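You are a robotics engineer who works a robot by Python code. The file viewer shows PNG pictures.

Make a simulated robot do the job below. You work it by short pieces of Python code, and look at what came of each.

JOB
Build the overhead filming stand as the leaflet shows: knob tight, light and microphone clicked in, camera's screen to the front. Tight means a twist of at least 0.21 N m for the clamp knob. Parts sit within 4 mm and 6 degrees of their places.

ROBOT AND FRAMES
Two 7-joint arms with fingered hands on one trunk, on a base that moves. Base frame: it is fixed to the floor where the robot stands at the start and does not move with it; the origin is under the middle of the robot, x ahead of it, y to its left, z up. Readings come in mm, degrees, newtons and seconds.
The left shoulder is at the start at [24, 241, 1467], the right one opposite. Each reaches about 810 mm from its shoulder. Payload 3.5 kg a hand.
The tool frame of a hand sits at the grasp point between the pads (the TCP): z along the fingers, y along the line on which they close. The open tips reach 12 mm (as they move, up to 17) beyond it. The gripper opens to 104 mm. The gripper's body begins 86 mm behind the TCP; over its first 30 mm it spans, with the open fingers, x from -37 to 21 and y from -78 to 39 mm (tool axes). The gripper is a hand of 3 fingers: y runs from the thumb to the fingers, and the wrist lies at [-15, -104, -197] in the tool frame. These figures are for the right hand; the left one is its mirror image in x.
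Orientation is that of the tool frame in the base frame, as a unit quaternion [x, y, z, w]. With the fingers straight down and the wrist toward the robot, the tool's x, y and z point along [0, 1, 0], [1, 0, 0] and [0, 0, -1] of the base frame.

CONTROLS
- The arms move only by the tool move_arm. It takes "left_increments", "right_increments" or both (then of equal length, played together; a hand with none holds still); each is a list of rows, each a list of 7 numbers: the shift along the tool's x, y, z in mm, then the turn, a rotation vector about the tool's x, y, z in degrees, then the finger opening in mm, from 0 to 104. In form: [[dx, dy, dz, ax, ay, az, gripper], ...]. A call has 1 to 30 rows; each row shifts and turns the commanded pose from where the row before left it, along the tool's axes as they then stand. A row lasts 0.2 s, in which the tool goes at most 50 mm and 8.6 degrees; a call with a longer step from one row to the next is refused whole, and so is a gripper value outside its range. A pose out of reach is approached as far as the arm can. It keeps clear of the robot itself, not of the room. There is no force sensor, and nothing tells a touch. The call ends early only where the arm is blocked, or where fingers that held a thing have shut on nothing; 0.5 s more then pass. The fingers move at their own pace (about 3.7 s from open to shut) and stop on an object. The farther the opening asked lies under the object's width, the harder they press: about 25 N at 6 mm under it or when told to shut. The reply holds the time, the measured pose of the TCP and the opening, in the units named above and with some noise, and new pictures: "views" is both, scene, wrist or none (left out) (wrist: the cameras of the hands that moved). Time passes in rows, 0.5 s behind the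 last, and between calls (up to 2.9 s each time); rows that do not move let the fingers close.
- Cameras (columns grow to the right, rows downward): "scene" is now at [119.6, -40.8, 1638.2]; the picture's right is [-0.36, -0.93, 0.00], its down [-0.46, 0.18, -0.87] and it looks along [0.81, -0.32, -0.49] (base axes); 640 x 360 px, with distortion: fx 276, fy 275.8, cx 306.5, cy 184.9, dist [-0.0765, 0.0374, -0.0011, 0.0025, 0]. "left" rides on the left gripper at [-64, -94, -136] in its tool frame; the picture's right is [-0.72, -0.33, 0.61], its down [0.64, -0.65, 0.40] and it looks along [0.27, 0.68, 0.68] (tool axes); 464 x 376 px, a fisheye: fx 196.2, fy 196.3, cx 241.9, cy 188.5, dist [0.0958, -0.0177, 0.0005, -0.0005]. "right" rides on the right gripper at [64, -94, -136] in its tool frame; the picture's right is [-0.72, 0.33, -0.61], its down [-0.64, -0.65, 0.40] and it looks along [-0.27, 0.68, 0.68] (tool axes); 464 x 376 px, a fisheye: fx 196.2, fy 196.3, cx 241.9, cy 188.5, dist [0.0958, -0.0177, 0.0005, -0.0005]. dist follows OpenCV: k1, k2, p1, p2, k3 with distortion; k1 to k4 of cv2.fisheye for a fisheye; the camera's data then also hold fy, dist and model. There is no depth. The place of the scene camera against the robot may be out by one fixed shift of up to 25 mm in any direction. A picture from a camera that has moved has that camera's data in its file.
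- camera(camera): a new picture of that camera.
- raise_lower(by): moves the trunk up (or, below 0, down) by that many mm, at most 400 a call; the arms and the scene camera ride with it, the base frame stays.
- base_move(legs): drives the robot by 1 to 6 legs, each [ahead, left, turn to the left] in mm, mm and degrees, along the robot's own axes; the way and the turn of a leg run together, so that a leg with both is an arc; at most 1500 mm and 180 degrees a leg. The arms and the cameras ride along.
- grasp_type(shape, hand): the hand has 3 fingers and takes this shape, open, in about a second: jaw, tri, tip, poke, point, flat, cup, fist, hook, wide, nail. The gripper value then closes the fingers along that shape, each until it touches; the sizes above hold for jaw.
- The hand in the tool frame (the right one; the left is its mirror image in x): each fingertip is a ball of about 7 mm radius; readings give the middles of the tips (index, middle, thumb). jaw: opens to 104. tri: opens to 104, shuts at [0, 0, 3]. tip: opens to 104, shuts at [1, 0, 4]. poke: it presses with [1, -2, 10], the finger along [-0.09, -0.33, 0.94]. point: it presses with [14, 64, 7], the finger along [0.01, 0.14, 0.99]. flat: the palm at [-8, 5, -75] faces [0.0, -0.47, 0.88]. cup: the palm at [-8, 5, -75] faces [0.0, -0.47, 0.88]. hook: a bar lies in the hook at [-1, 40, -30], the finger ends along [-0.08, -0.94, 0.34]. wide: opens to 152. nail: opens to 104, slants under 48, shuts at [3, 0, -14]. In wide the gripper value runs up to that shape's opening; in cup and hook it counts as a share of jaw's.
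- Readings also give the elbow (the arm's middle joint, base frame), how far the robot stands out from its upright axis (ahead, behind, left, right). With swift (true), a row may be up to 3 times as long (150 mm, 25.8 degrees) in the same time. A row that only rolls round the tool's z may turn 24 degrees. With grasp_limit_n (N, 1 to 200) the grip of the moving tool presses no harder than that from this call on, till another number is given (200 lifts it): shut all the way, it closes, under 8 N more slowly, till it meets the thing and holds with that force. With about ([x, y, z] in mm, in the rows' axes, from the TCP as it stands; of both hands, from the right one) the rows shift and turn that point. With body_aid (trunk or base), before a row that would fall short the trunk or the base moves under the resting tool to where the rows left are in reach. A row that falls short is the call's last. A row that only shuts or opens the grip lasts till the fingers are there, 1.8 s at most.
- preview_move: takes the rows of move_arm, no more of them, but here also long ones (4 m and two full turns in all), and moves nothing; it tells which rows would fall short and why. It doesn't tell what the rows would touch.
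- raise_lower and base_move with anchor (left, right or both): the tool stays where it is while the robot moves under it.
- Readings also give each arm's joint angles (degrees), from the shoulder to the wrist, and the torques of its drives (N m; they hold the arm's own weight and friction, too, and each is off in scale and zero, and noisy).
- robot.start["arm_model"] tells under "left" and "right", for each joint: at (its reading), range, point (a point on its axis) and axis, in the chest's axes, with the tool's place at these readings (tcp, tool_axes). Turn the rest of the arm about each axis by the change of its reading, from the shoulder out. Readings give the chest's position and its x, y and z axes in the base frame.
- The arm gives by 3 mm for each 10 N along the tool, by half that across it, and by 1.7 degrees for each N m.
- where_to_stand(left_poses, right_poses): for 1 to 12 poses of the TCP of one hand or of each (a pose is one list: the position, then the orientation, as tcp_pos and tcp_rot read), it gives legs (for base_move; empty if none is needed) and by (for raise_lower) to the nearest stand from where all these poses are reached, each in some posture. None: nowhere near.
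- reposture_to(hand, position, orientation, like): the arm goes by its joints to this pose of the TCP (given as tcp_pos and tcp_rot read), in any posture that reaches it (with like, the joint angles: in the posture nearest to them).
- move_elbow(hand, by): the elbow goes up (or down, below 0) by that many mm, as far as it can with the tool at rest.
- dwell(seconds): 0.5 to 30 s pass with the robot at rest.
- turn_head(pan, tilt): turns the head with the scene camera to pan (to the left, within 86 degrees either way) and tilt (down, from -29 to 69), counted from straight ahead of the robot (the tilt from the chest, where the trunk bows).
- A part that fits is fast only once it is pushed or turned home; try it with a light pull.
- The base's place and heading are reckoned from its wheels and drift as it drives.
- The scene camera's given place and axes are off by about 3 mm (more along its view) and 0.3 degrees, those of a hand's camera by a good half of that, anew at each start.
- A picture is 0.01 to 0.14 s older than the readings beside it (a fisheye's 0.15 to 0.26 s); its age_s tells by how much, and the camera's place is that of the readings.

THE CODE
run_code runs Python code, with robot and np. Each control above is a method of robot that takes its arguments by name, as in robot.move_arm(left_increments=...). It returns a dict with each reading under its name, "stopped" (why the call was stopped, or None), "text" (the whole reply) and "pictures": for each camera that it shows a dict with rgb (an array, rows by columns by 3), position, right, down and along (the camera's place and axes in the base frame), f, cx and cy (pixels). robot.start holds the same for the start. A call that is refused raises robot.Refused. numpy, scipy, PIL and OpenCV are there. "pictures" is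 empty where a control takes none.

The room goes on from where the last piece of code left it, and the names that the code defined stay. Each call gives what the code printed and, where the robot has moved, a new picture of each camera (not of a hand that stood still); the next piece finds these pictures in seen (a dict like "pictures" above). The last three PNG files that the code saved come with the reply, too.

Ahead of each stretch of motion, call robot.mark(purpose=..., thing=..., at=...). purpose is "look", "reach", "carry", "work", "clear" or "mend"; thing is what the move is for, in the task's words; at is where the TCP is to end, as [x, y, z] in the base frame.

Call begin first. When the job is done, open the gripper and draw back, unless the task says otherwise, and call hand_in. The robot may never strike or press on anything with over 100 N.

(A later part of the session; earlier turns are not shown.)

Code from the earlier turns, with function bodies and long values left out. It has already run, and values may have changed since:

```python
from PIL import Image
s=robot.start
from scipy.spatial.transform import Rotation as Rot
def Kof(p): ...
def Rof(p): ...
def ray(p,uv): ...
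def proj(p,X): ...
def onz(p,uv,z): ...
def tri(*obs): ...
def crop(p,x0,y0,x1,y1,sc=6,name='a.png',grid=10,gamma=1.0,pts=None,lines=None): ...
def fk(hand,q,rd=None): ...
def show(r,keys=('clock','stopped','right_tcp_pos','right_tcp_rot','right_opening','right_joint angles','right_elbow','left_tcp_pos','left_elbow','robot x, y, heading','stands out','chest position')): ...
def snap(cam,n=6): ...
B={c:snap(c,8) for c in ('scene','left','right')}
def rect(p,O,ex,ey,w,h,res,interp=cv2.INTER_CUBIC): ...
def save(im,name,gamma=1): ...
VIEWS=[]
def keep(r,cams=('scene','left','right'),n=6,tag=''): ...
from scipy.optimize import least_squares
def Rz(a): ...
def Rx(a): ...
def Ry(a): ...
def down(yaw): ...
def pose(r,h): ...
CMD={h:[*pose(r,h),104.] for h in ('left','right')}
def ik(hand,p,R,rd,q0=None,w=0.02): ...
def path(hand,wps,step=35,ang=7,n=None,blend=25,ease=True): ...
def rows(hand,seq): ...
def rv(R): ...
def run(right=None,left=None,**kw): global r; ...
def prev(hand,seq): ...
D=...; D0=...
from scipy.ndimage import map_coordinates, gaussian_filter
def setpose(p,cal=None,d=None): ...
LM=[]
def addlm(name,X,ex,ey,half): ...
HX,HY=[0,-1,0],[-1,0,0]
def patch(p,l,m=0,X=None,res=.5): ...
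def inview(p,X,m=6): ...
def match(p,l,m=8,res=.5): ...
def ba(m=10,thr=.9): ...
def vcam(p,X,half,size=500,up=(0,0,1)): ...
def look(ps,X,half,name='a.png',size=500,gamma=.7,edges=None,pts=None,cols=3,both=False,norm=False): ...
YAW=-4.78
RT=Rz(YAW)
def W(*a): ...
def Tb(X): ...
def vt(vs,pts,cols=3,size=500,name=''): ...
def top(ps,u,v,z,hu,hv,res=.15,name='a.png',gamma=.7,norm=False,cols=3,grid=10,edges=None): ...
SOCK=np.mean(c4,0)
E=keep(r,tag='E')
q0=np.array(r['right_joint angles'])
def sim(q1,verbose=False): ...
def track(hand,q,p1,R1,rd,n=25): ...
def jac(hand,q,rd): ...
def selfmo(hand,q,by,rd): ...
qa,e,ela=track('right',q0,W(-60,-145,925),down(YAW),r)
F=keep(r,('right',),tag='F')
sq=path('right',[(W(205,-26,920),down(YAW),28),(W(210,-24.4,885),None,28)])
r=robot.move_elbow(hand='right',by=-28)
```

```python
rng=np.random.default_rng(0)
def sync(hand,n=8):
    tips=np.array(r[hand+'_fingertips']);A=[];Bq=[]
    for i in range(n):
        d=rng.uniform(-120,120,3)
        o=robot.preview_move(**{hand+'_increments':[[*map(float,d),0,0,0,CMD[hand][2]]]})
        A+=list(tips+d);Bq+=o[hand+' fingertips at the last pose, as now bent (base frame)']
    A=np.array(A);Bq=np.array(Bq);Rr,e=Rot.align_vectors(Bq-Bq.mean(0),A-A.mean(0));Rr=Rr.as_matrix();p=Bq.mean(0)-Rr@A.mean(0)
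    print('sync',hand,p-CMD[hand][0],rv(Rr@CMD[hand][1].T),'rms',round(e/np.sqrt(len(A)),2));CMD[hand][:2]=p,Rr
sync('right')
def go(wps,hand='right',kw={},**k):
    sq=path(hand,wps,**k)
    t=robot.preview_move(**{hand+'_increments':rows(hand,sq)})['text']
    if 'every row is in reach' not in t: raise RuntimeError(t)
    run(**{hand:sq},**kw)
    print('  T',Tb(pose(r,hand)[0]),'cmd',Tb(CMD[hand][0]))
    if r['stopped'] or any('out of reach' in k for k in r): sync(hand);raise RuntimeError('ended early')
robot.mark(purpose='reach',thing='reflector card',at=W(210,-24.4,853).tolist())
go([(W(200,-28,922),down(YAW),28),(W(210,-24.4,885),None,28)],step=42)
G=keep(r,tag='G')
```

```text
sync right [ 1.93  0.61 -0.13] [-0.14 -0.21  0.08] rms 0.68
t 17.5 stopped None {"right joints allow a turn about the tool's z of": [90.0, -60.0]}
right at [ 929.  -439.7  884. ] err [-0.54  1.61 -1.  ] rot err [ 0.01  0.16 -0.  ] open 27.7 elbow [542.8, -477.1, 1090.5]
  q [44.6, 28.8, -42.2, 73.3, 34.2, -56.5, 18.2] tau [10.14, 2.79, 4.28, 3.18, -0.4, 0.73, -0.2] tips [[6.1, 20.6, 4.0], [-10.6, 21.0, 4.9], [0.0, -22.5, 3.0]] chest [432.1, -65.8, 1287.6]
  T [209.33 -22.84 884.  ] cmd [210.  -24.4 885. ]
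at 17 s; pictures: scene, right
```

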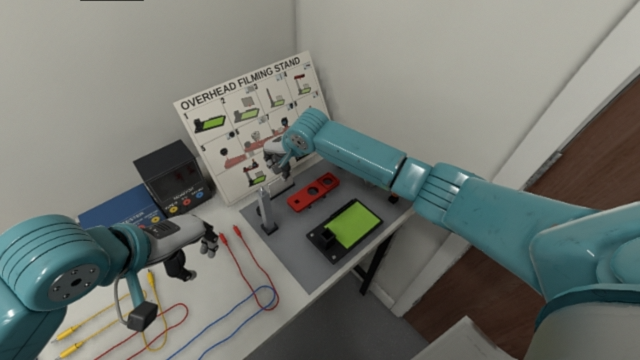

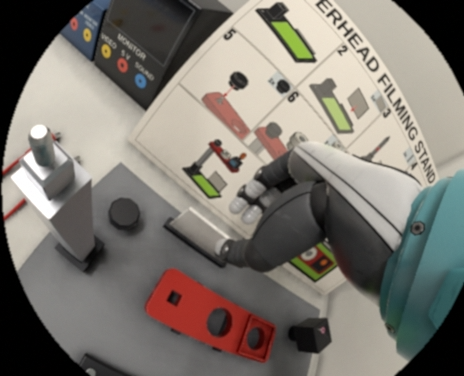

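```python
for p in VIEWS:setpose(p)
for l in LM:
    if l['name'] in('gFL','gFR','gBR','scr1','scr2','hole','matBL','cable0'): l['ref']=D0['right']['id']
def newlm(name,X,h,ref,ex=HX,ey=HY): addlm(name,X,ex,ey,h);LM[-1]['ref']=ref['id']
newlm('sock',SOCK,15,D0['right']);newlm('gBL',onz(D['right'],(142.5,260),812),9,D['right'])
ba(5,.88)
for l in LM:
    if 'leaf' not in l['name']:print(l['name'],Tb(l['X']),l['n'],l['sd'])
for p in VIEWS:
    if p['cam']!='scene':print(p['tag'],p['cam'],p['d'])
def tips(rd,h='right'):
    p,R=pose(rd,h);return p+np.array(rd[h+'_fingertips'])@R.T
def box(c,sz,R=RT):
    c=np.array(c,float);h=np.array(sz)/2;o=[]
    for ax in range(3):
        a,b=[i for i in range(3) if i!=ax]
        for sa in(-1,1):
            for sb in(-1,1):
                e=np.zeros((2,3));e[:,ax]=-h[ax],h[ax];e[:,a]=sa*h[a];e[:,b]=sb*h[b];o.append(c+e@R.T)
    return o
va=look([G['right'],E['right'],F['right']],W(210,-24,845),60,'a.png',edges=box(W(209.7,-24.4,834.5),[3,80,60]),pts=tips(r),both=True,cols=2,gamma=1)
look([G['left'],G['scene']],G['right']['position'],70,'b.png',pts=[G['right']['position']],size=600)
vb=look([G['right'],G['left'],G['scene']],pose(r,'right')[0],40,'c.png',pts=tips(r));
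```

```text
548 median 0.06927950733366543 [34, 38, 38, 33, 37, 37, 34, 25, 26, 34, 26, 26, 28, 22, 19, 32, 28, 19, 12]
scene [  0.07 -13.31   2.06  -0.16  -0.12   0.15] [0.93 1.33 1.23 0.08 0.08 0.08]
left [ 0.76  2.27 -2.85 -0.17  0.01 -0.35] [0.92 0.76 1.01 0.07 0.07 0.07]
right [ 1.38 -0.73  2.93 -0.03 -0.13 -0.05] [0.95 0.78 1.01 0.07 0.07 0.07]
matFL [-67.84 106.94 801.05] 15 [0.56 0.55 1.44]
gFL [-43.96 -34.23 811.77] 16 [0.61 0.6  1.45]
gFR [ -43.46 -159.54  811.75] 17 [0.69 0.68 1.47]
gBR [  39.74 -160.71  812.5 ] 18 [0.71 0.67 1.47]
scr1 [ 40.65   5.86 813.95] 16 [0.58 0.55 1.44]
scr2 [-39.6    5.08 813.66] 17 [0.58 0.57 1.43]
hole [140.2  -26.2  823.95] 19 [0.62 0.56 1.43]
ltop [  67.51 -245.96  835.1 ] 16 [0.78 0.77 1.5 ]
matBL [236.13 109.15 794.79] 2 [3.36 1.29 4.64]
matFR [ -64.75 -298.39  800.78] 2 [ 5.97 12.92 26.35]
cable0 [181.65 142.88 806.61] 5 [1.01 0.75 1.76]
cable1 [184.61 182.69 805.44] 9 [0.72 0.59 1.53]
cable2 [ -8.5  167.01 801.82] 14 [0.52 0.52 1.45]
cable3 [-34.02 185.36 801.89] 10 [0.53 0.53 1.57]
sock [  2.22  -7.01 854.19] 7 [0.59 0.55 1.43]
gBL [ 41.17 -34.16 812.99] 18 [0.61 0.57 1.44]
B left [ 0.17 -0.14  0.27  0.02  0.06  0.01]
B right [-0.07 -0.23 -0.46  0.08 -0.08 -0.02]
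C left [-0.06  0.31 -0.34  0.02  0.02  0.04]
C right [-0.12  0.18 -0.22  0.03  0.   -0.06]
D0 left [-0.25 -0.06  0.42 -0.23 -0.1  -0.28]
D0 right [ 0.21  0.46 -0.67 -0.11 -0.04 -0.07]
D left [-0.01  0.04  0.13  0.02  0.01  0.1 ]
D right [ 0.31  0.5   0.26 -0.09  0.04  0.06]
E left [-0.38  0.02 -0.17  0.08 -0.11 -0.04]
E right [-0.59 -0.43  1.2  -0.06 -0.07  0.  ]
F right [-0.04 -0.35  0.38  0.1   0.1   0.06]
G left [ 0.55 -0.1  -0.39  0.06  0.12  0.12]
G right [ 0.34 -0.16 -0.41  0.02  0.02  0.02]
at 17 s; pictures: a.png, b.png, c.png
```

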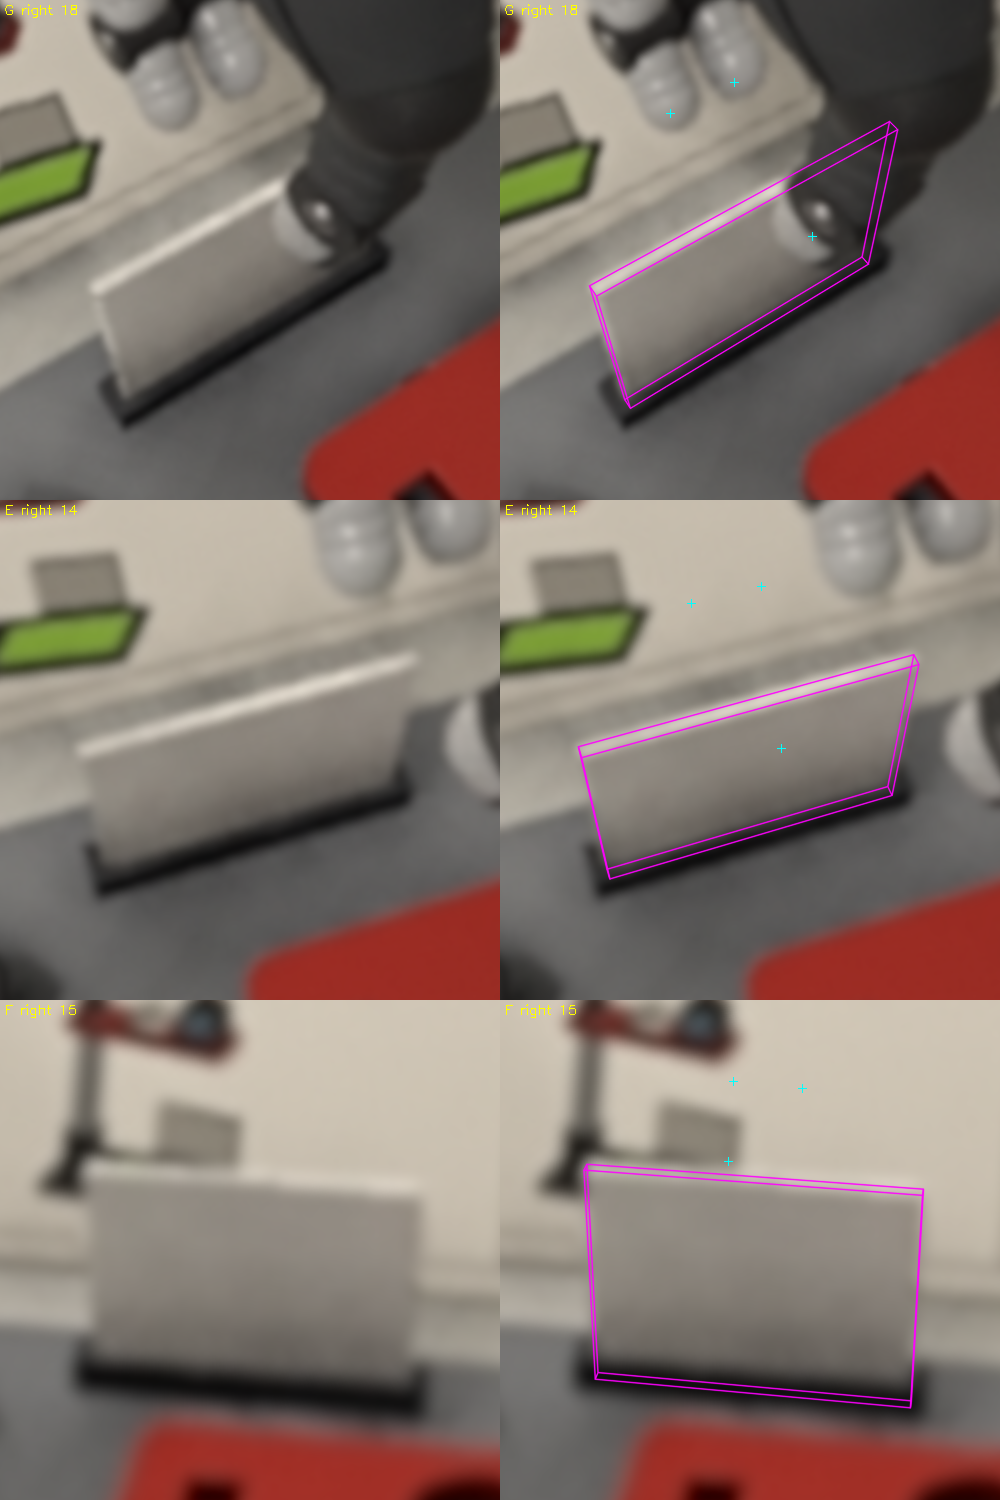

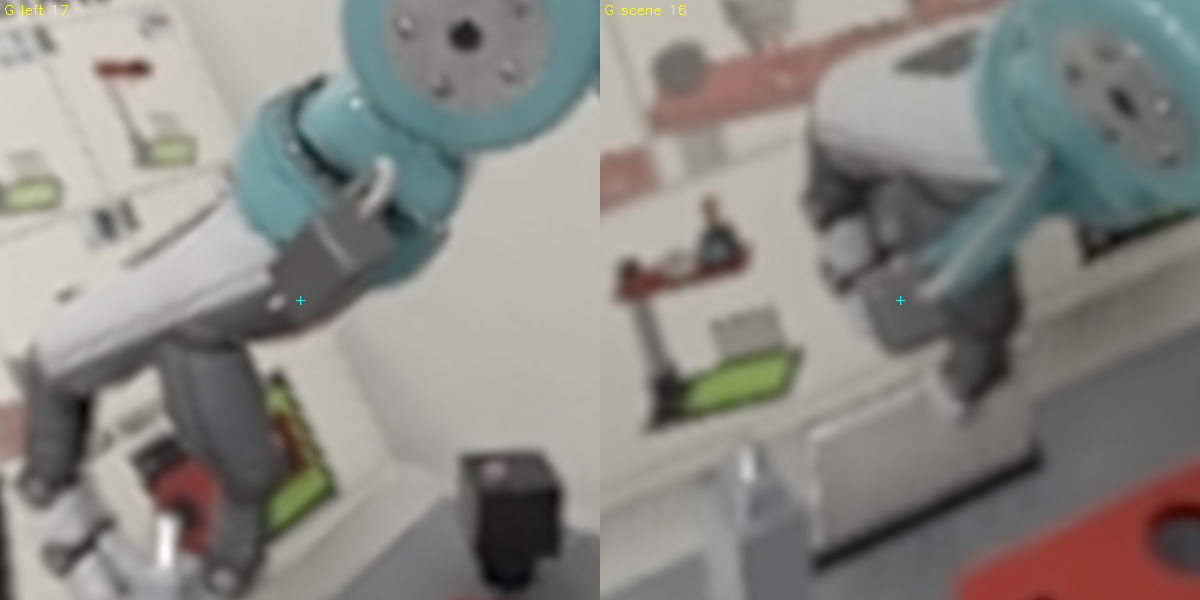

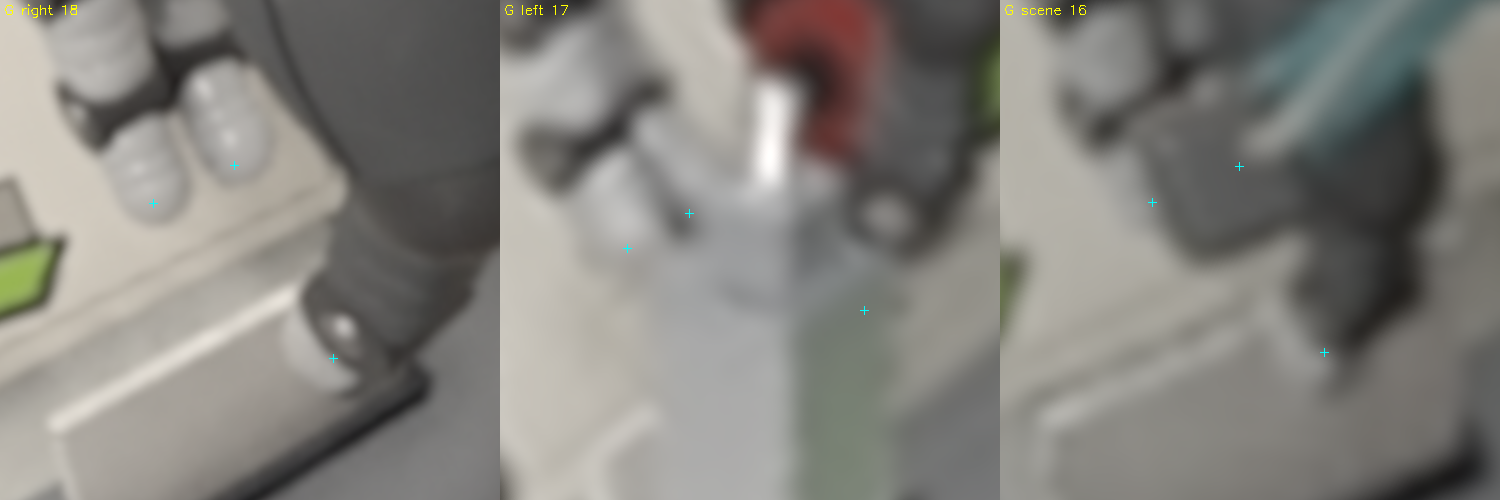

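```python
def grip(g,hand='right',n=1,**kw):
    return run(**{hand:[(CMD[hand][0],CMD[hand][1],g)]*n},**kw)
sq=path('right',[(W(210.6,-26,852),None,28)],step=18)
sq+=[(sq[-1][0],sq[-1][1],0)]*2
run(right=sq)
H=keep(r,tag='H')
def loc(Vs,m=5,thr=.88):
    "refine each new view's pose on the fixed landmarks"
    for p in Vs.values():
        p['d']=np.zeros(6);setpose(p);X=[];U=[]
        for l in LM:
            if p['id']>l.get('until',1e9) or l['n']<5: continue
            o=match(p,l,m)
            if o and o[1]>thr:X.append(l['X']);U.append(o[0])
        if not X: print(p['cam'],'no landmarks');continue
        X=np.array(X);U=np.array(U)
        def f(d):
            setpose(p,None,d);e=(proj(p,X)-U)/.2;n=np.linalg.norm(e,axis=1,keepdims=True)+1e-9
            return np.r_[(e*np.sqrt(4*np.log1p(n*n/4))/n).ravel(),d/np.r_[[.5]*3,[.12]*3]]
        p['d']=least_squares(f,np.zeros(6)).x;setpose(p)
        print('loc',p['cam'],len(X),p['d'],np.median(np.linalg.norm(proj(p,X)-U,axis=1)).round(2))
    return Vs
loc(H)
look([H['right'],H['left'],H['scene']],W(210,-24,840),55,'a.png',edges=box(W(209.7,-24.4,834.5),[3,80,60]),pts=tips(r),both=True,cols=2,gamma=1);
```

```text
t 20.3 stopped None {"right joints allow a turn about the tool's z of": [80.0, -50.0]}
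right at [ 930.5 -441.   852.1] err [0.5  1.96 0.1 ] rot err [0.   0.   0.16] open 0.0 elbow [551.8, -467.8, 1082.7]
  q [43.5, 26.6, -42.7, 67.0, 33.6, -50.8, 16.2] tau [9.78, 2.66, 3.82, 2.44, -0.28, 0.37, -0.19] tips [[5.8, 3.3, 4.4], [-9.3, 4.3, 3.1], [-0.6, -7.7, 2.3]] chest [432.2, -65.7, 1287.6]
loc scene 29 [ 0.05  0.06 -0.19 -0.   -0.    0.  ] 0.05
loc left 19 [ 0.56 -0.2  -0.51  0.09  0.12  0.11] 0.09
loc right 13 [-1.05  1.16 -0.23 -0.11 -0.02  0.1 ] 0.15
at 20 s; pictures: scene, right, a.png
```

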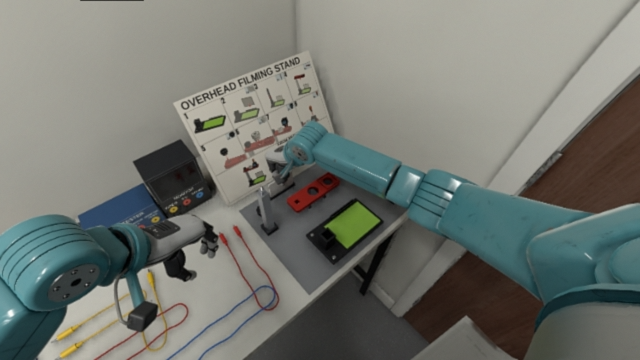

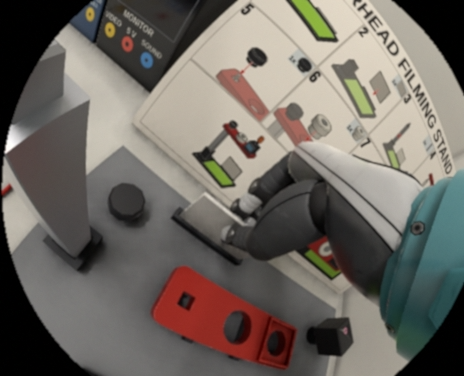

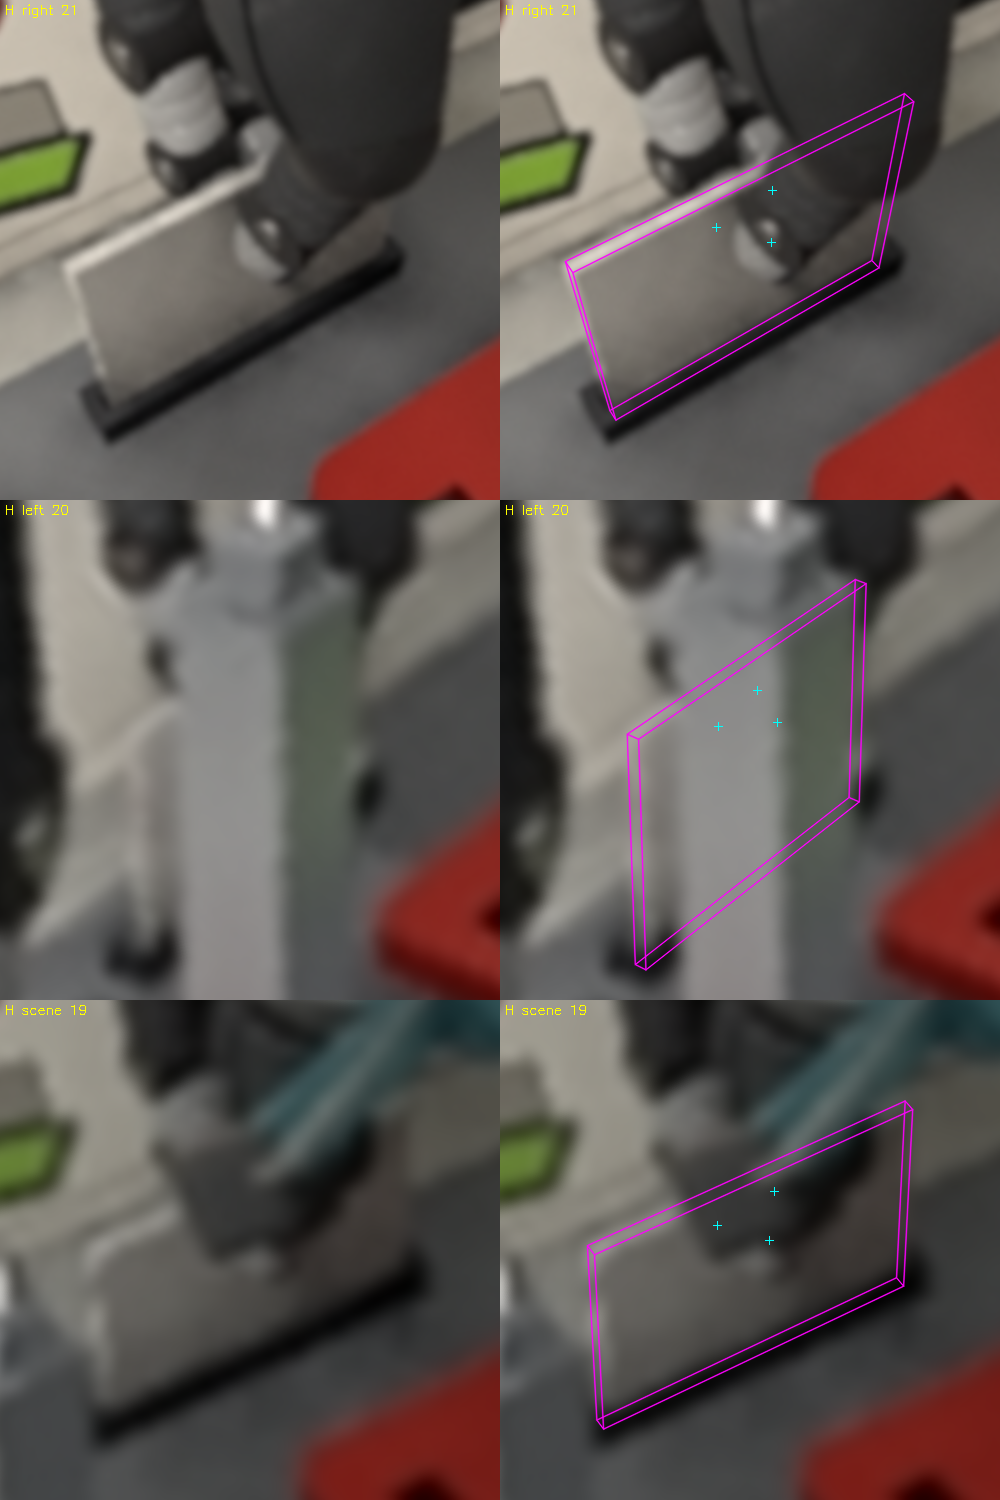

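```python
robot.mark(purpose='carry',thing='reflector card',at=W(48.5,-107,860).tolist())
go([(W(210.6,-26,900),None,0),(W(70,-100,900),None,0),(W(48.5,-107.5,880),None,0)],step=28,blend=22)
I=loc(keep(r,tag='I'))
def relcam(p0,p1):
    "maps things fixed to the hand from view p0 to view p1"
    Rr=Rof(p1)@Rof(p0).T;return (lambda X:(np.array(X)-p0['position'])@Rr.T+p1['position']),Rr
f_,Rr=relcam(H['right'],I['right']);cc=f_(W(209.7,-24.4,834.5));print(Tb(cc))
va=look([I['right'],I['left'],I['scene']],W(47,-107,850),58,'a.png',edges=box(cc,[3,80,60],Rr@RT)+box(W(47.3,-106.9,822.4),[4,81,0]),both=True,cols=2,size=600)
```

```text
t 22.7 stopped None {"right joints allow a turn about the tool's z of": [210.0, -180.0]}
right at [ 760.3 -509.8  880.7] err [-1.37  0.87  0.7 ] rot err [-0.01 -0.16  0.16] open 0.0 elbow [382.1, -563.0, 1128.6]
  q [16.7, 59.7, -32.6, 105.0, 40.9, -47.9, 26.2] tau [5.4, 7.45, 5.95, 1.91, -0.21, 0.66, -0.15] tips [[5.8, 3.3, 4.4], [-12.3, 3.8, 4.6], [-0.7, -8.4, 2.3]] chest [432.1, -65.8, 1287.8]
  T [  47.06 -106.75  880.7 ] cmd [  48.5 -107.5  880. ]
loc scene 35 [ 0.09  0.09 -0.18 -0.   -0.01  0.  ] 0.05
loc left 24 [ 0.6  -0.17 -0.63  0.11  0.12  0.1 ] 0.09
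loc right 25 [-0.13 -0.72 -0.14 -0.05  0.12  0.01] 0.11
[  48.39 -106.62  865.23]
at 23 s; pictures: scene, right, a.png
```

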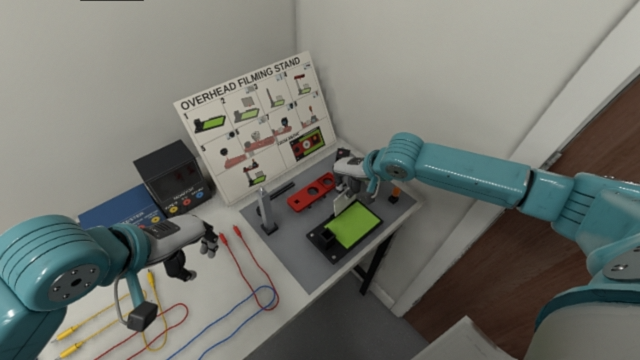

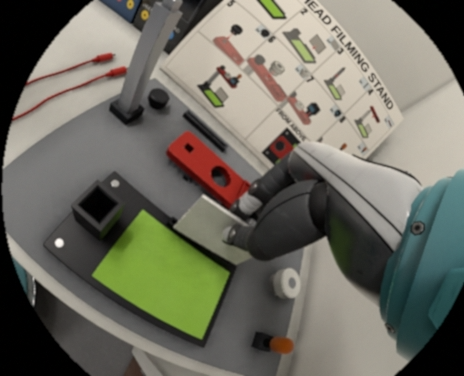

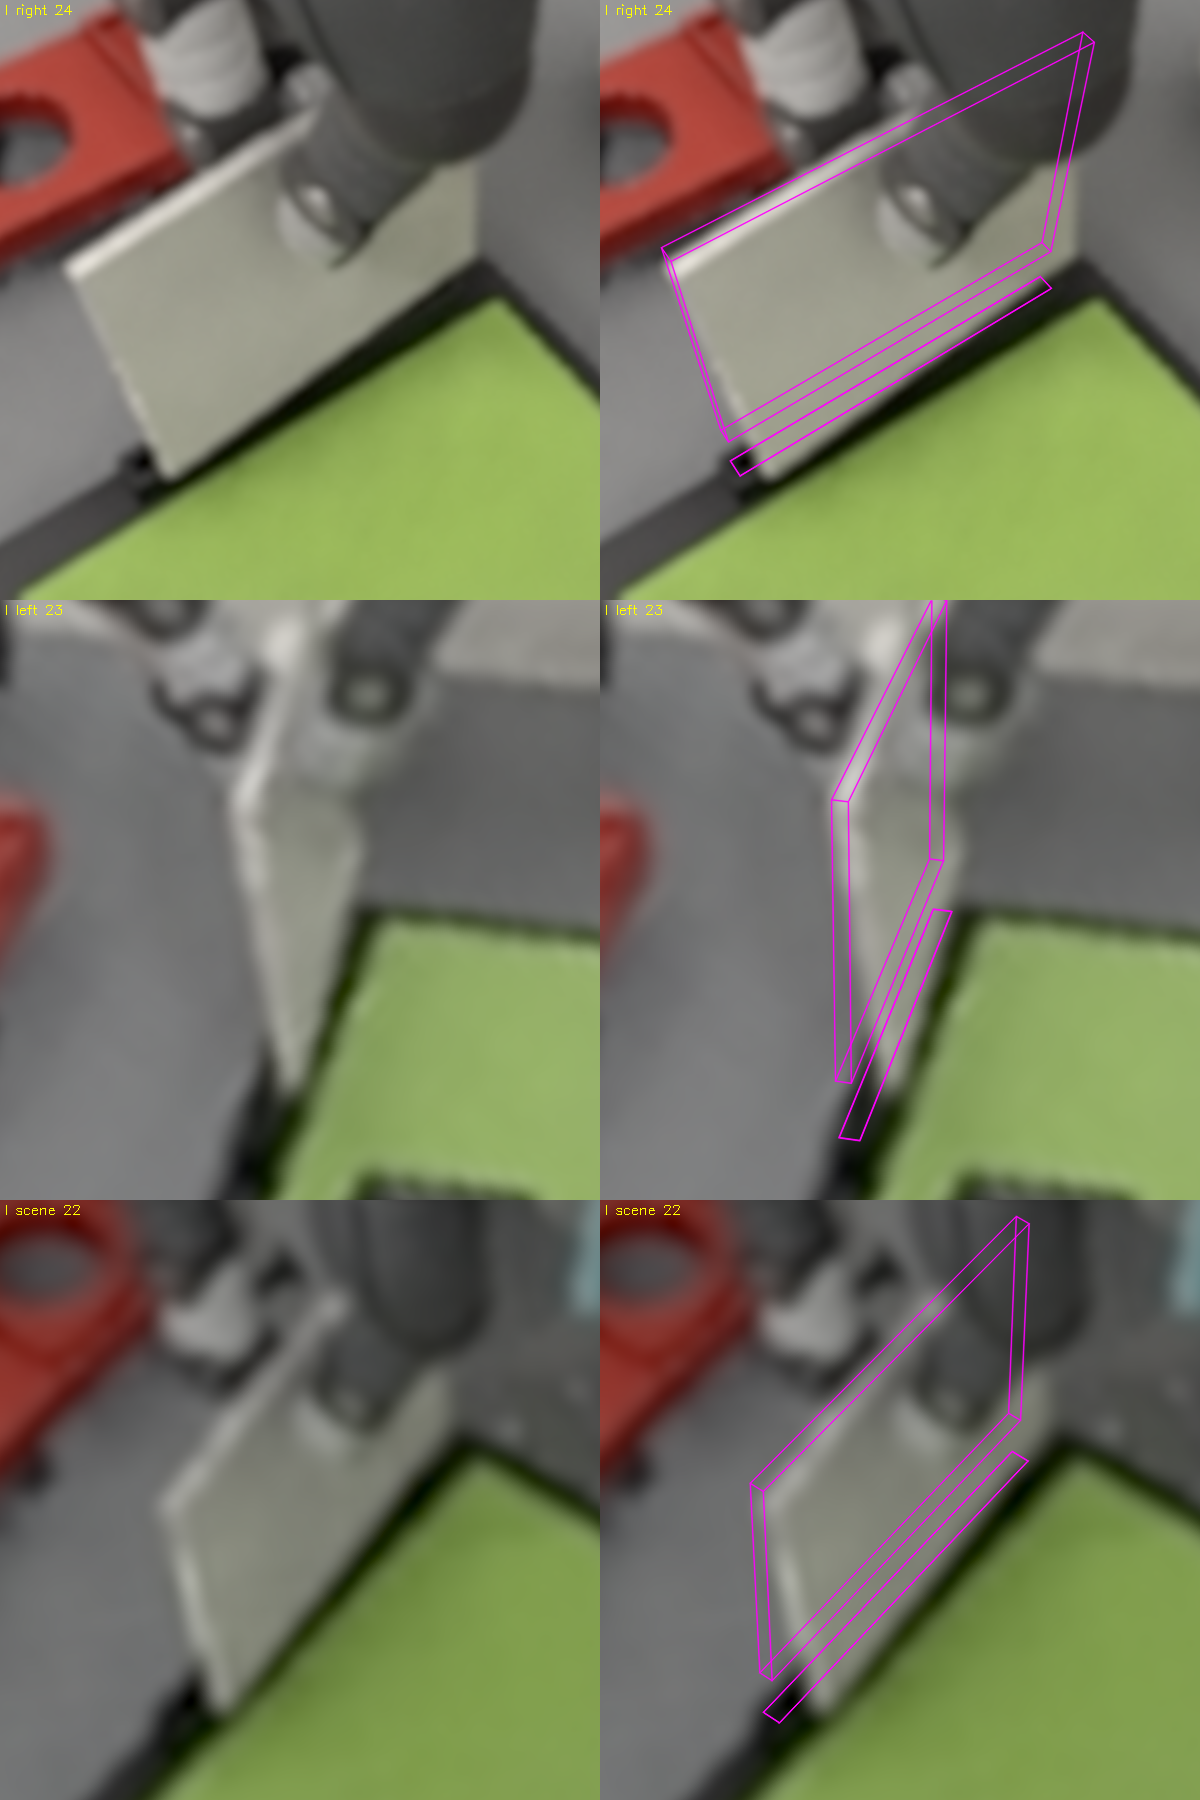

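```python
def RR(v): return Rot.from_rotvec(np.radians(v)).as_matrix()
def place(x,P): return W(np.array(x[:3])+np.array(P,float)@RR(x[3:6]).T)   # x: table-frame pose
def ptfit(vs,obs,x0,cols=2,size=600,both=True,prior=None):
    "obs: list of (fn(x)->local point or point, montage px)"
    def f(x):
        e=[]
        for P,(a,b) in obs:
            k=int(b//size)*cols+int(a//size);v=vs[k//2 if both else k]
            e+=list(proj(v,place(x,P(x) if callable(P) else P))-[a%size,b%size])
        return np.r_[e,0 if prior is None else 3*(x-x0)/prior]
    o=least_squares(f,np.array(x0,float));print('ptfit',o.x,'res',o.fun[:2*len(obs)].round(0));return o.x
def boxedges(x,c,sz,p,sil=False):
    "visible edges of a box (local centre c) seen from p"
    c=np.array(c,float);h=np.array(sz)/2;cam=RR(x[3:6]).T@(Tb(p['position'])-x[:3])-c;o={}
    for ax in range(3):
        a,b=[i for i in range(3) if i!=ax]
        for sa in(-1,1):
            for sb in(-1,1):
                va_,vb_=sa*cam[a]>h[a],sb*cam[b]>h[b]
                if (va_!=vb_) if sil else (va_ or vb_):
                    e=np.zeros((2,3));e[:,ax]=-h[ax],h[ax];e[:,a]=sa*h[a];e[:,b]=sb*h[b];o[(ax,sa,sb)]=c+e
    return o
def seg(a,b,n=12,t0=.08,t1=.92):
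    t=np.linspace(t0,t1,n)[:,None];a=np.array(a,float);b=np.array(b,float);return np.c_[a+t*(b-a),np.tile((b-a)/np.linalg.norm(b-a),(n,1))]
def arc(c,rad,a0=0,a1=360,n=24):
    t=np.radians(np.linspace(a0,a1,n,endpoint=(a1-a0)<360));z=np.zeros(n)
    return np.c_[np.array(c)+rad*np.c_[np.cos(t),np.sin(t),z],-np.sin(t),np.cos(t),z]
def efit(model,x0,ps,sig,rng_=(2.5,1.5,1.0),gmin=2.0,quiet=False):
    "model(x,p)-> Nx6 local points and tangents; sig: prior sd of each parameter"
    x0=np.array(x0,float);x=x0.copy();sig=np.array(sig,float)
    for w in rng_:
        data=[]
        for p in ps:
            M=model(x,p);u=proj(p,place(x,M[:,:3]));t=proj(p,place(x,M[:,:3]+.1*M[:,3:]))-u;t/=np.linalg.norm(t,axis=1)[:,None];n=np.c_[-t[:,1],t[:,0]]
            if 'spl' not in p:
                from scipy.ndimage import spline_filter
                p['spl']=[spline_filter(p['rgb'][...,c].astype(float)) for c in range(3)]
            ss=np.arange(-w,w+.01,.05);Q=u[:,None]+ss[None,:,None]*n[:,None]
            sm=lambda Q:np.stack([map_coordinates(I_,[Q[...,1],Q[...,0]],order=3,prefilter=False,mode='nearest') for I_ in p['spl']],-1)
            g=np.linalg.norm(sum(sm(Q+.5*n[:,None]+k*t[:,None])-sm(Q-.5*n[:,None]+k*t[:,None]) for k in(-.7,0,.7))/3,axis=-1)
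            k=g.argmax(1);ok=(k>0)&(k<len(ss)-1)&(g.max(1)>gmin)
            data.append((p,ok,(u+ss[k][:,None]*n)[ok],n[ok]))
        def f(x,raw=False):
            e=[((proj(p,place(x,model(x,p)[:,:3]))[ok]-q)*n).sum(1) for p,ok,q,n in data]
            if raw:return e
            e=np.concatenate(e)/.3
            return np.r_[np.sign(e)*np.sqrt(np.log1p(e*e)),(x-x0)/sig]
        o=least_squares(f,x);x=o.x
    if not quiet: print('efit',x,'sd',np.sqrt(np.diag(np.linalg.inv(o.jac.T@o.jac))),'\n   ',[(int(d[1].sum()),len(d[1]),float(np.median(np.abs(e)).round(2)) if len(e) else None) for d,e in zip(data,f(x,True))])
    return x
def boxw(x,c,sz): return [place(x,e) for e in box(c,sz,np.eye(3))]
TLc,BLc,BRc=(lambda x:[0,40,x[6]]),[-1.5,40,0],[-1.5,-40,0]
xc=ptfit(va,[(TLc,(70,268)),(BLc,(172,483)),(BRc,(479,252)),(TLc,(244,802)),([0,40,0],(288,1102)),(BRc,(363,848)),(TLc,(165,1503)),(BLc,(226,1720)),(BRc,(452,1432))],[40,-107,835,0,9,0,60])
def mcard(x,p):
    h,t,w=x[6],x[7]/2,x[8]/2
    o=[seg([-t,w,0],[-t,-w,0],24),seg([t,w,0],[t,w,h],16),seg([t,w,h],[t,0,h],12),seg([-t,-w,0],[-t,-w,h*(.3 if p['cam']=='right' else .15)],8)]
    if p['cam']=='right':o.append(seg([-t,w,h],[-t,0,h],12))
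    return np.vstack(o)
xc=efit(mcard,np.r_[xc,3,80],list(I.values()),[3,3,3,5,5,5,3,1,1])
print('TCP',Tb(pose(r,'right')[0]))
look([I['right'],I['left'],I['scene']],W(47,-107,850),58,'a.png',edges=boxw(xc,[0,0,xc[6]/2],[xc[7],xc[8],xc[6]]))
top([D['right'],E['right'],F['right'],B['left'],D0['right'],G['scene']],48,-107,822.4,12,50,.14,'b.png',norm=55,cols=2)
look([I['right'],I['scene'],I['left']],W(210,-24,805),55,'c.png',norm=60);
```

```text
ptfit [  41.65 -110.46  831.44   -4.32    5.9     3.18   67.04] res [ -4.   1.   2.  -3.  -3.   7.   6.   4.   8.   3.   5.   9.  -3.  -5.  -3. -11.  -3. -11.]
efit [  42.67 -110.38  831.34   -3.22    7.03    4.16   63.75    3.85   81.11] sd [0.2  0.18 0.49 0.27 0.52 0.21 0.78 0.14 0.34] 
    [(60, 60, 0.46), (60, 60, 0.18), (70, 72, 0.05)]
TCP [  47.06 -106.75  880.7 ]
at 23 s; pictures: a.png, b.png, c.png
```

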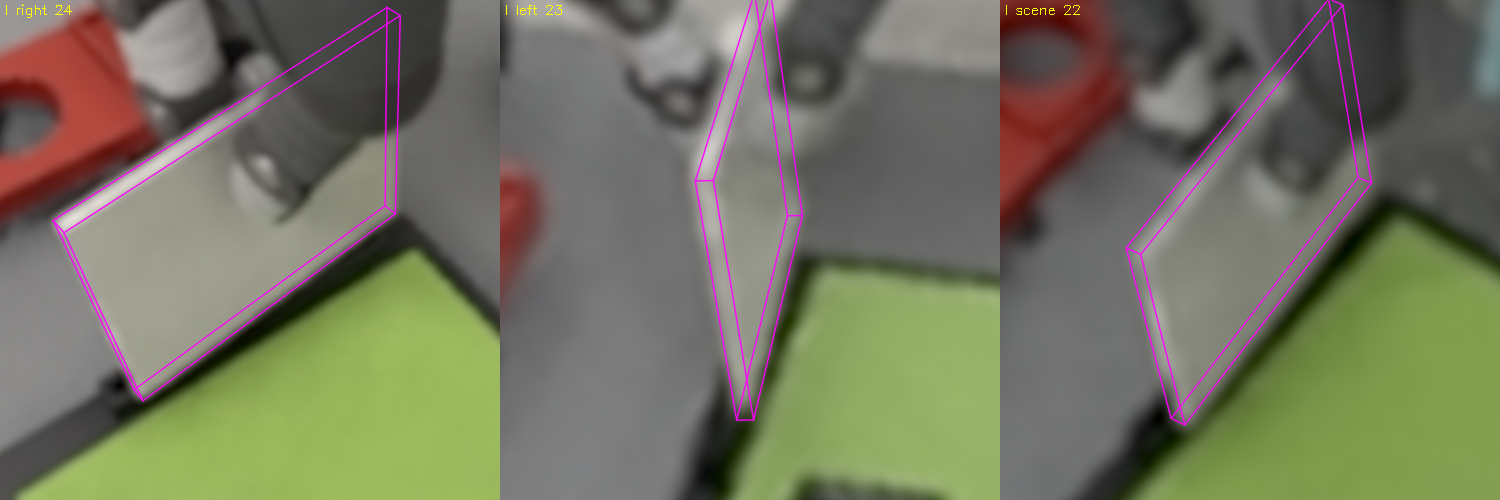

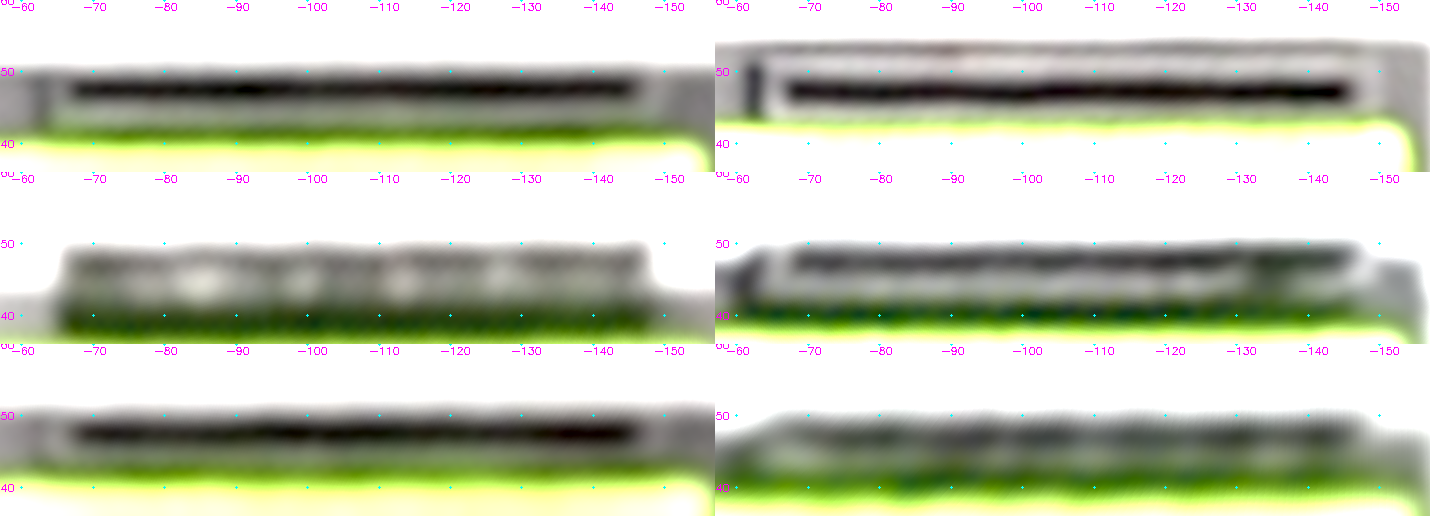

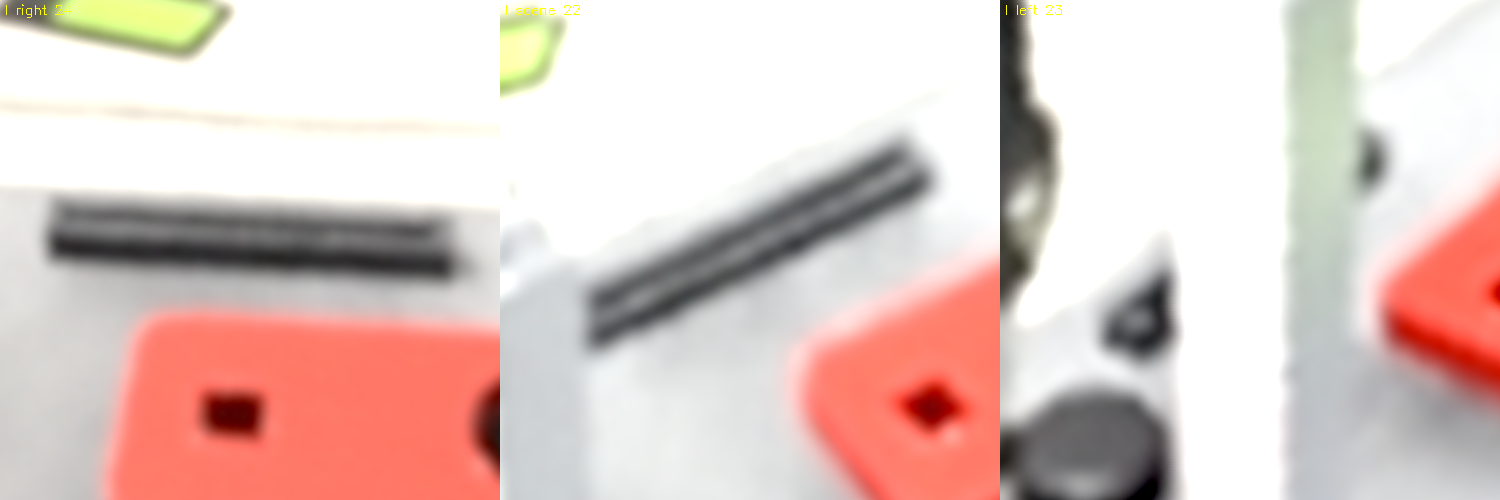

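```python
def goal(x,tp,trot=(0,0,0),hand='right'):
    "commanded pose that takes the held part from pose x to tp/trot (table frame)"
    dR=RT@RR(trot)@RR(x[3:6]).T@RT.T
    return W(tp)+dR@(CMD[hand][0]-W(x[:3])),dR@CMD[hand][1]
SLOT=np.array([47.3,-106.3,822.4])
p_,R1=goal(xc,SLOT+[0,0,5.5])
go([(p_,R1,0)],n=3)
J=loc(keep(r,tag='J'))
xc2=efit(mcard,np.r_[SLOT+[0,0,5.5],0,0,0,xc[6:]],[J['left'],J['right']],[3,3,3,5,5,5,.5,.3,.3])
look([J['right'],J['left'],J['scene']],W(47,-107,840),52,'a.png',edges=boxw(xc2,[0,0,xc2[6]/2],[xc2[7],xc2[8],xc2[6]])+box(W(SLOT),[4,81,0]),both=True,cols=2,size=600);
```

```text
t 23.8 stopped None {"right joints allow a turn about the tool's z of": [230.0, -20.0]}
right at [ 759.4 -510.8  877.8] err [-1.09 -1.35  0.81] rot err [-0.02  0.02  0.24] open 0.0 elbow [361.4, -560.7, 1124.7]
  q [8.0, 59.8, -27.4, 106.6, 33.4, -39.1, 35.0] tau [5.03, 6.91, 5.48, 2.36, -0.52, 0.64, -0.07] tips [[5.8, 3.3, 4.4], [-12.3, 3.8, 4.6], [-0.7, -8.4, 2.3]] chest [432.1, -65.8, 1287.8]
  T [  46.25 -107.82  877.8 ] cmd [  47.22 -106.38  876.99]
loc scene 35 [ 0.07  0.07 -0.13  0.   -0.01  0.  ] 0.04
loc left 25 [ 0.55 -0.2  -0.59  0.1   0.12  0.1 ] 0.11
loc right 29 [-1.71 -1.25  0.69 -0.22 -0.26 -0.06] 0.1
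efit [  43.5  -105.4   828.51    0.46    2.46    0.1    64.47    3.3    80.74] sd [0.17 0.16 0.35 0.22 0.33 0.19 0.42 0.21 0.24] 
    [(60, 60, 0.14), (61, 72, 0.08)]
at 24 s; pictures: scene, right, a.png
```

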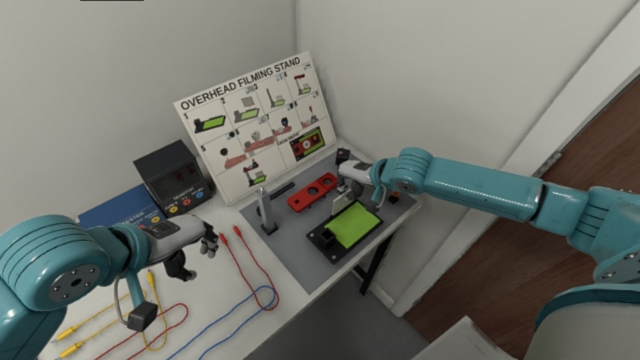

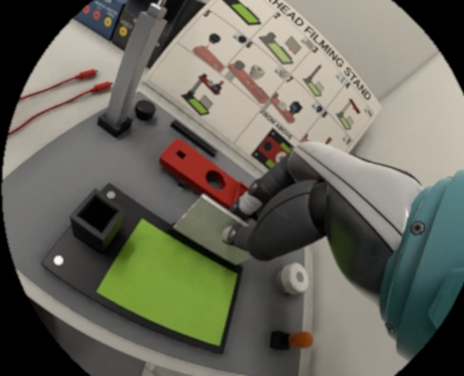

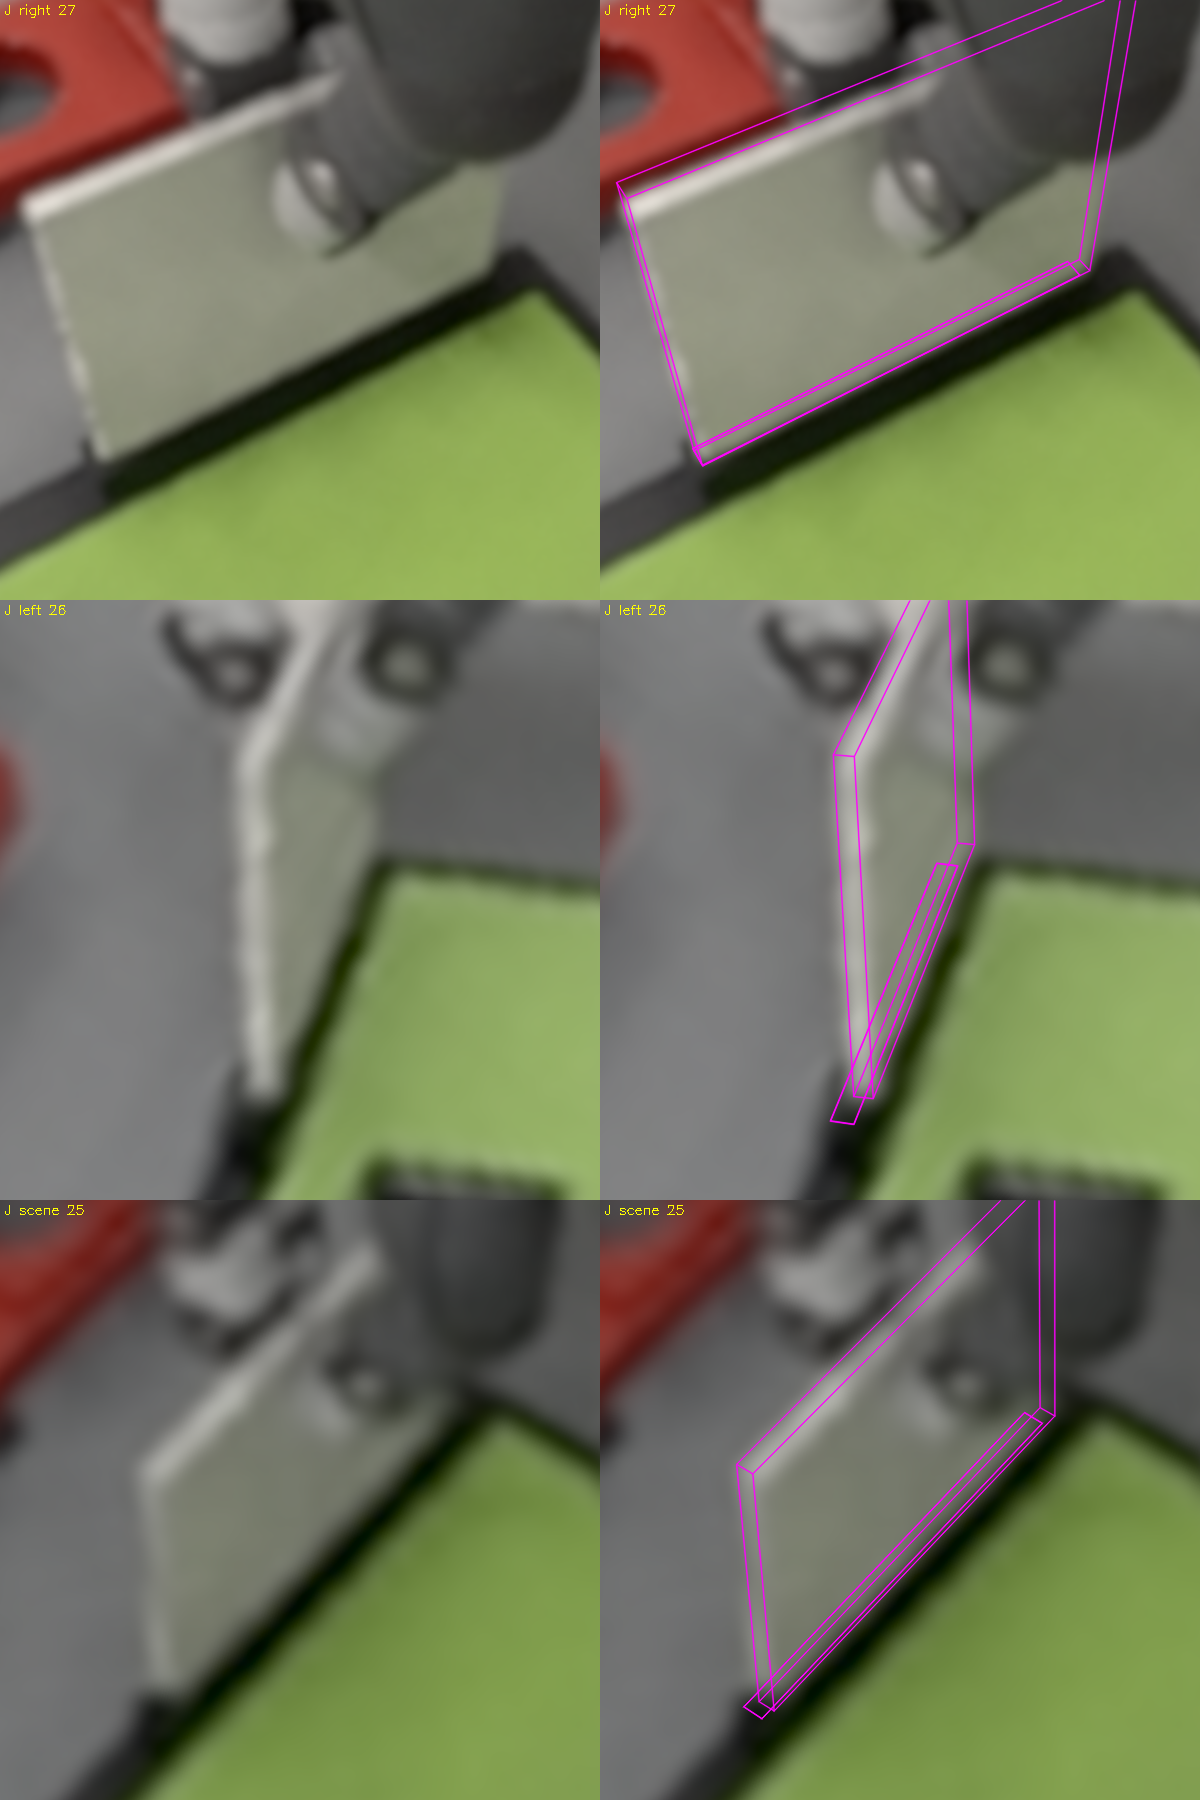

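```python
print([ (p['tag'],p['sd']) for p in VIEWS if p['cam']=='right'])
J=loc(keep(r,tag='J2'));print(J['right']['pos0'],VIEWS[27]['pos0'])
x0_=xc2.copy();x0_[4]=0
xc2=efit(mcard,x0_,[J['left'],J['right']],[3,3,3,5,5,5,1,.5,.5],rng_=(1.2,1,1))
print(efit(mcard,xc2,[J['left'],J['right'],J['scene']],[3,3,3,5,5,5,1,.5,.5],rng_=(1.2,1,1)))
look([J['right'],J['left'],J['scene']],W(47,-107,840),52,'a.png',edges=boxw(xc2,[0,0,xc2[6]/2],[xc2[7],xc2[8],xc2[6]])+box(W(SLOT),[4,81,0]),size=600)
a=crop(I['right'],165,185,265,275,6,None);b=crop(J['right'],165,185,265,275,6,None);Image.fromarray(np.hstack([a,b])).save('b.png')
```

```text
[('B', array([0., 0., 0.])), ('C', array([0., 0., 0.])), ('D0', array([0., 0., 0.])), ('D', array([0., 0., 0.])), ('E', array([0., 0., 0.])), ('F', array([0., 0., 0.])), ('G', array([0., 0., 0.])), ('H', array([0., 0., 0.])), ('I', array([0., 0., 0.])), ('J', array([0., 0., 0.]))]
loc scene 35 [ 0.07  0.07 -0.13  0.   -0.01 -0.  ] 0.05
loc left 25 [ 0.55 -0.2  -0.59  0.1   0.12  0.1 ] 0.11
loc right 29 [-1.71 -1.25  0.69 -0.22 -0.26 -0.06] 0.11
[ 658.1 -439.  1005.6] [ 658.1 -439.  1005.6]
efit [  44.09 -105.5   827.91    0.05    1.25   -0.09   62.33    3.87   80.31] sd [0.21 0.17 0.4  0.24 0.4  0.2  0.59 0.13 0.3 ] 
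    [(60, 60, 0.14), (72, 72, 0.05)]
efit [  44.07 -105.41  828.17    0.26    1.79    0.04   61.45    3.99   80.24] sd [0.19 0.16 0.38 0.25 0.38 0.2  0.55 0.13 0.29] 
    [(60, 60, 0.1), (72, 72, 0.05), (60, 60, 0.2)]
[  44.07 -105.41  828.17    0.26    1.79    0.04   61.45    3.99   80.24]
at 24 s; pictures: a.png, b.png
```

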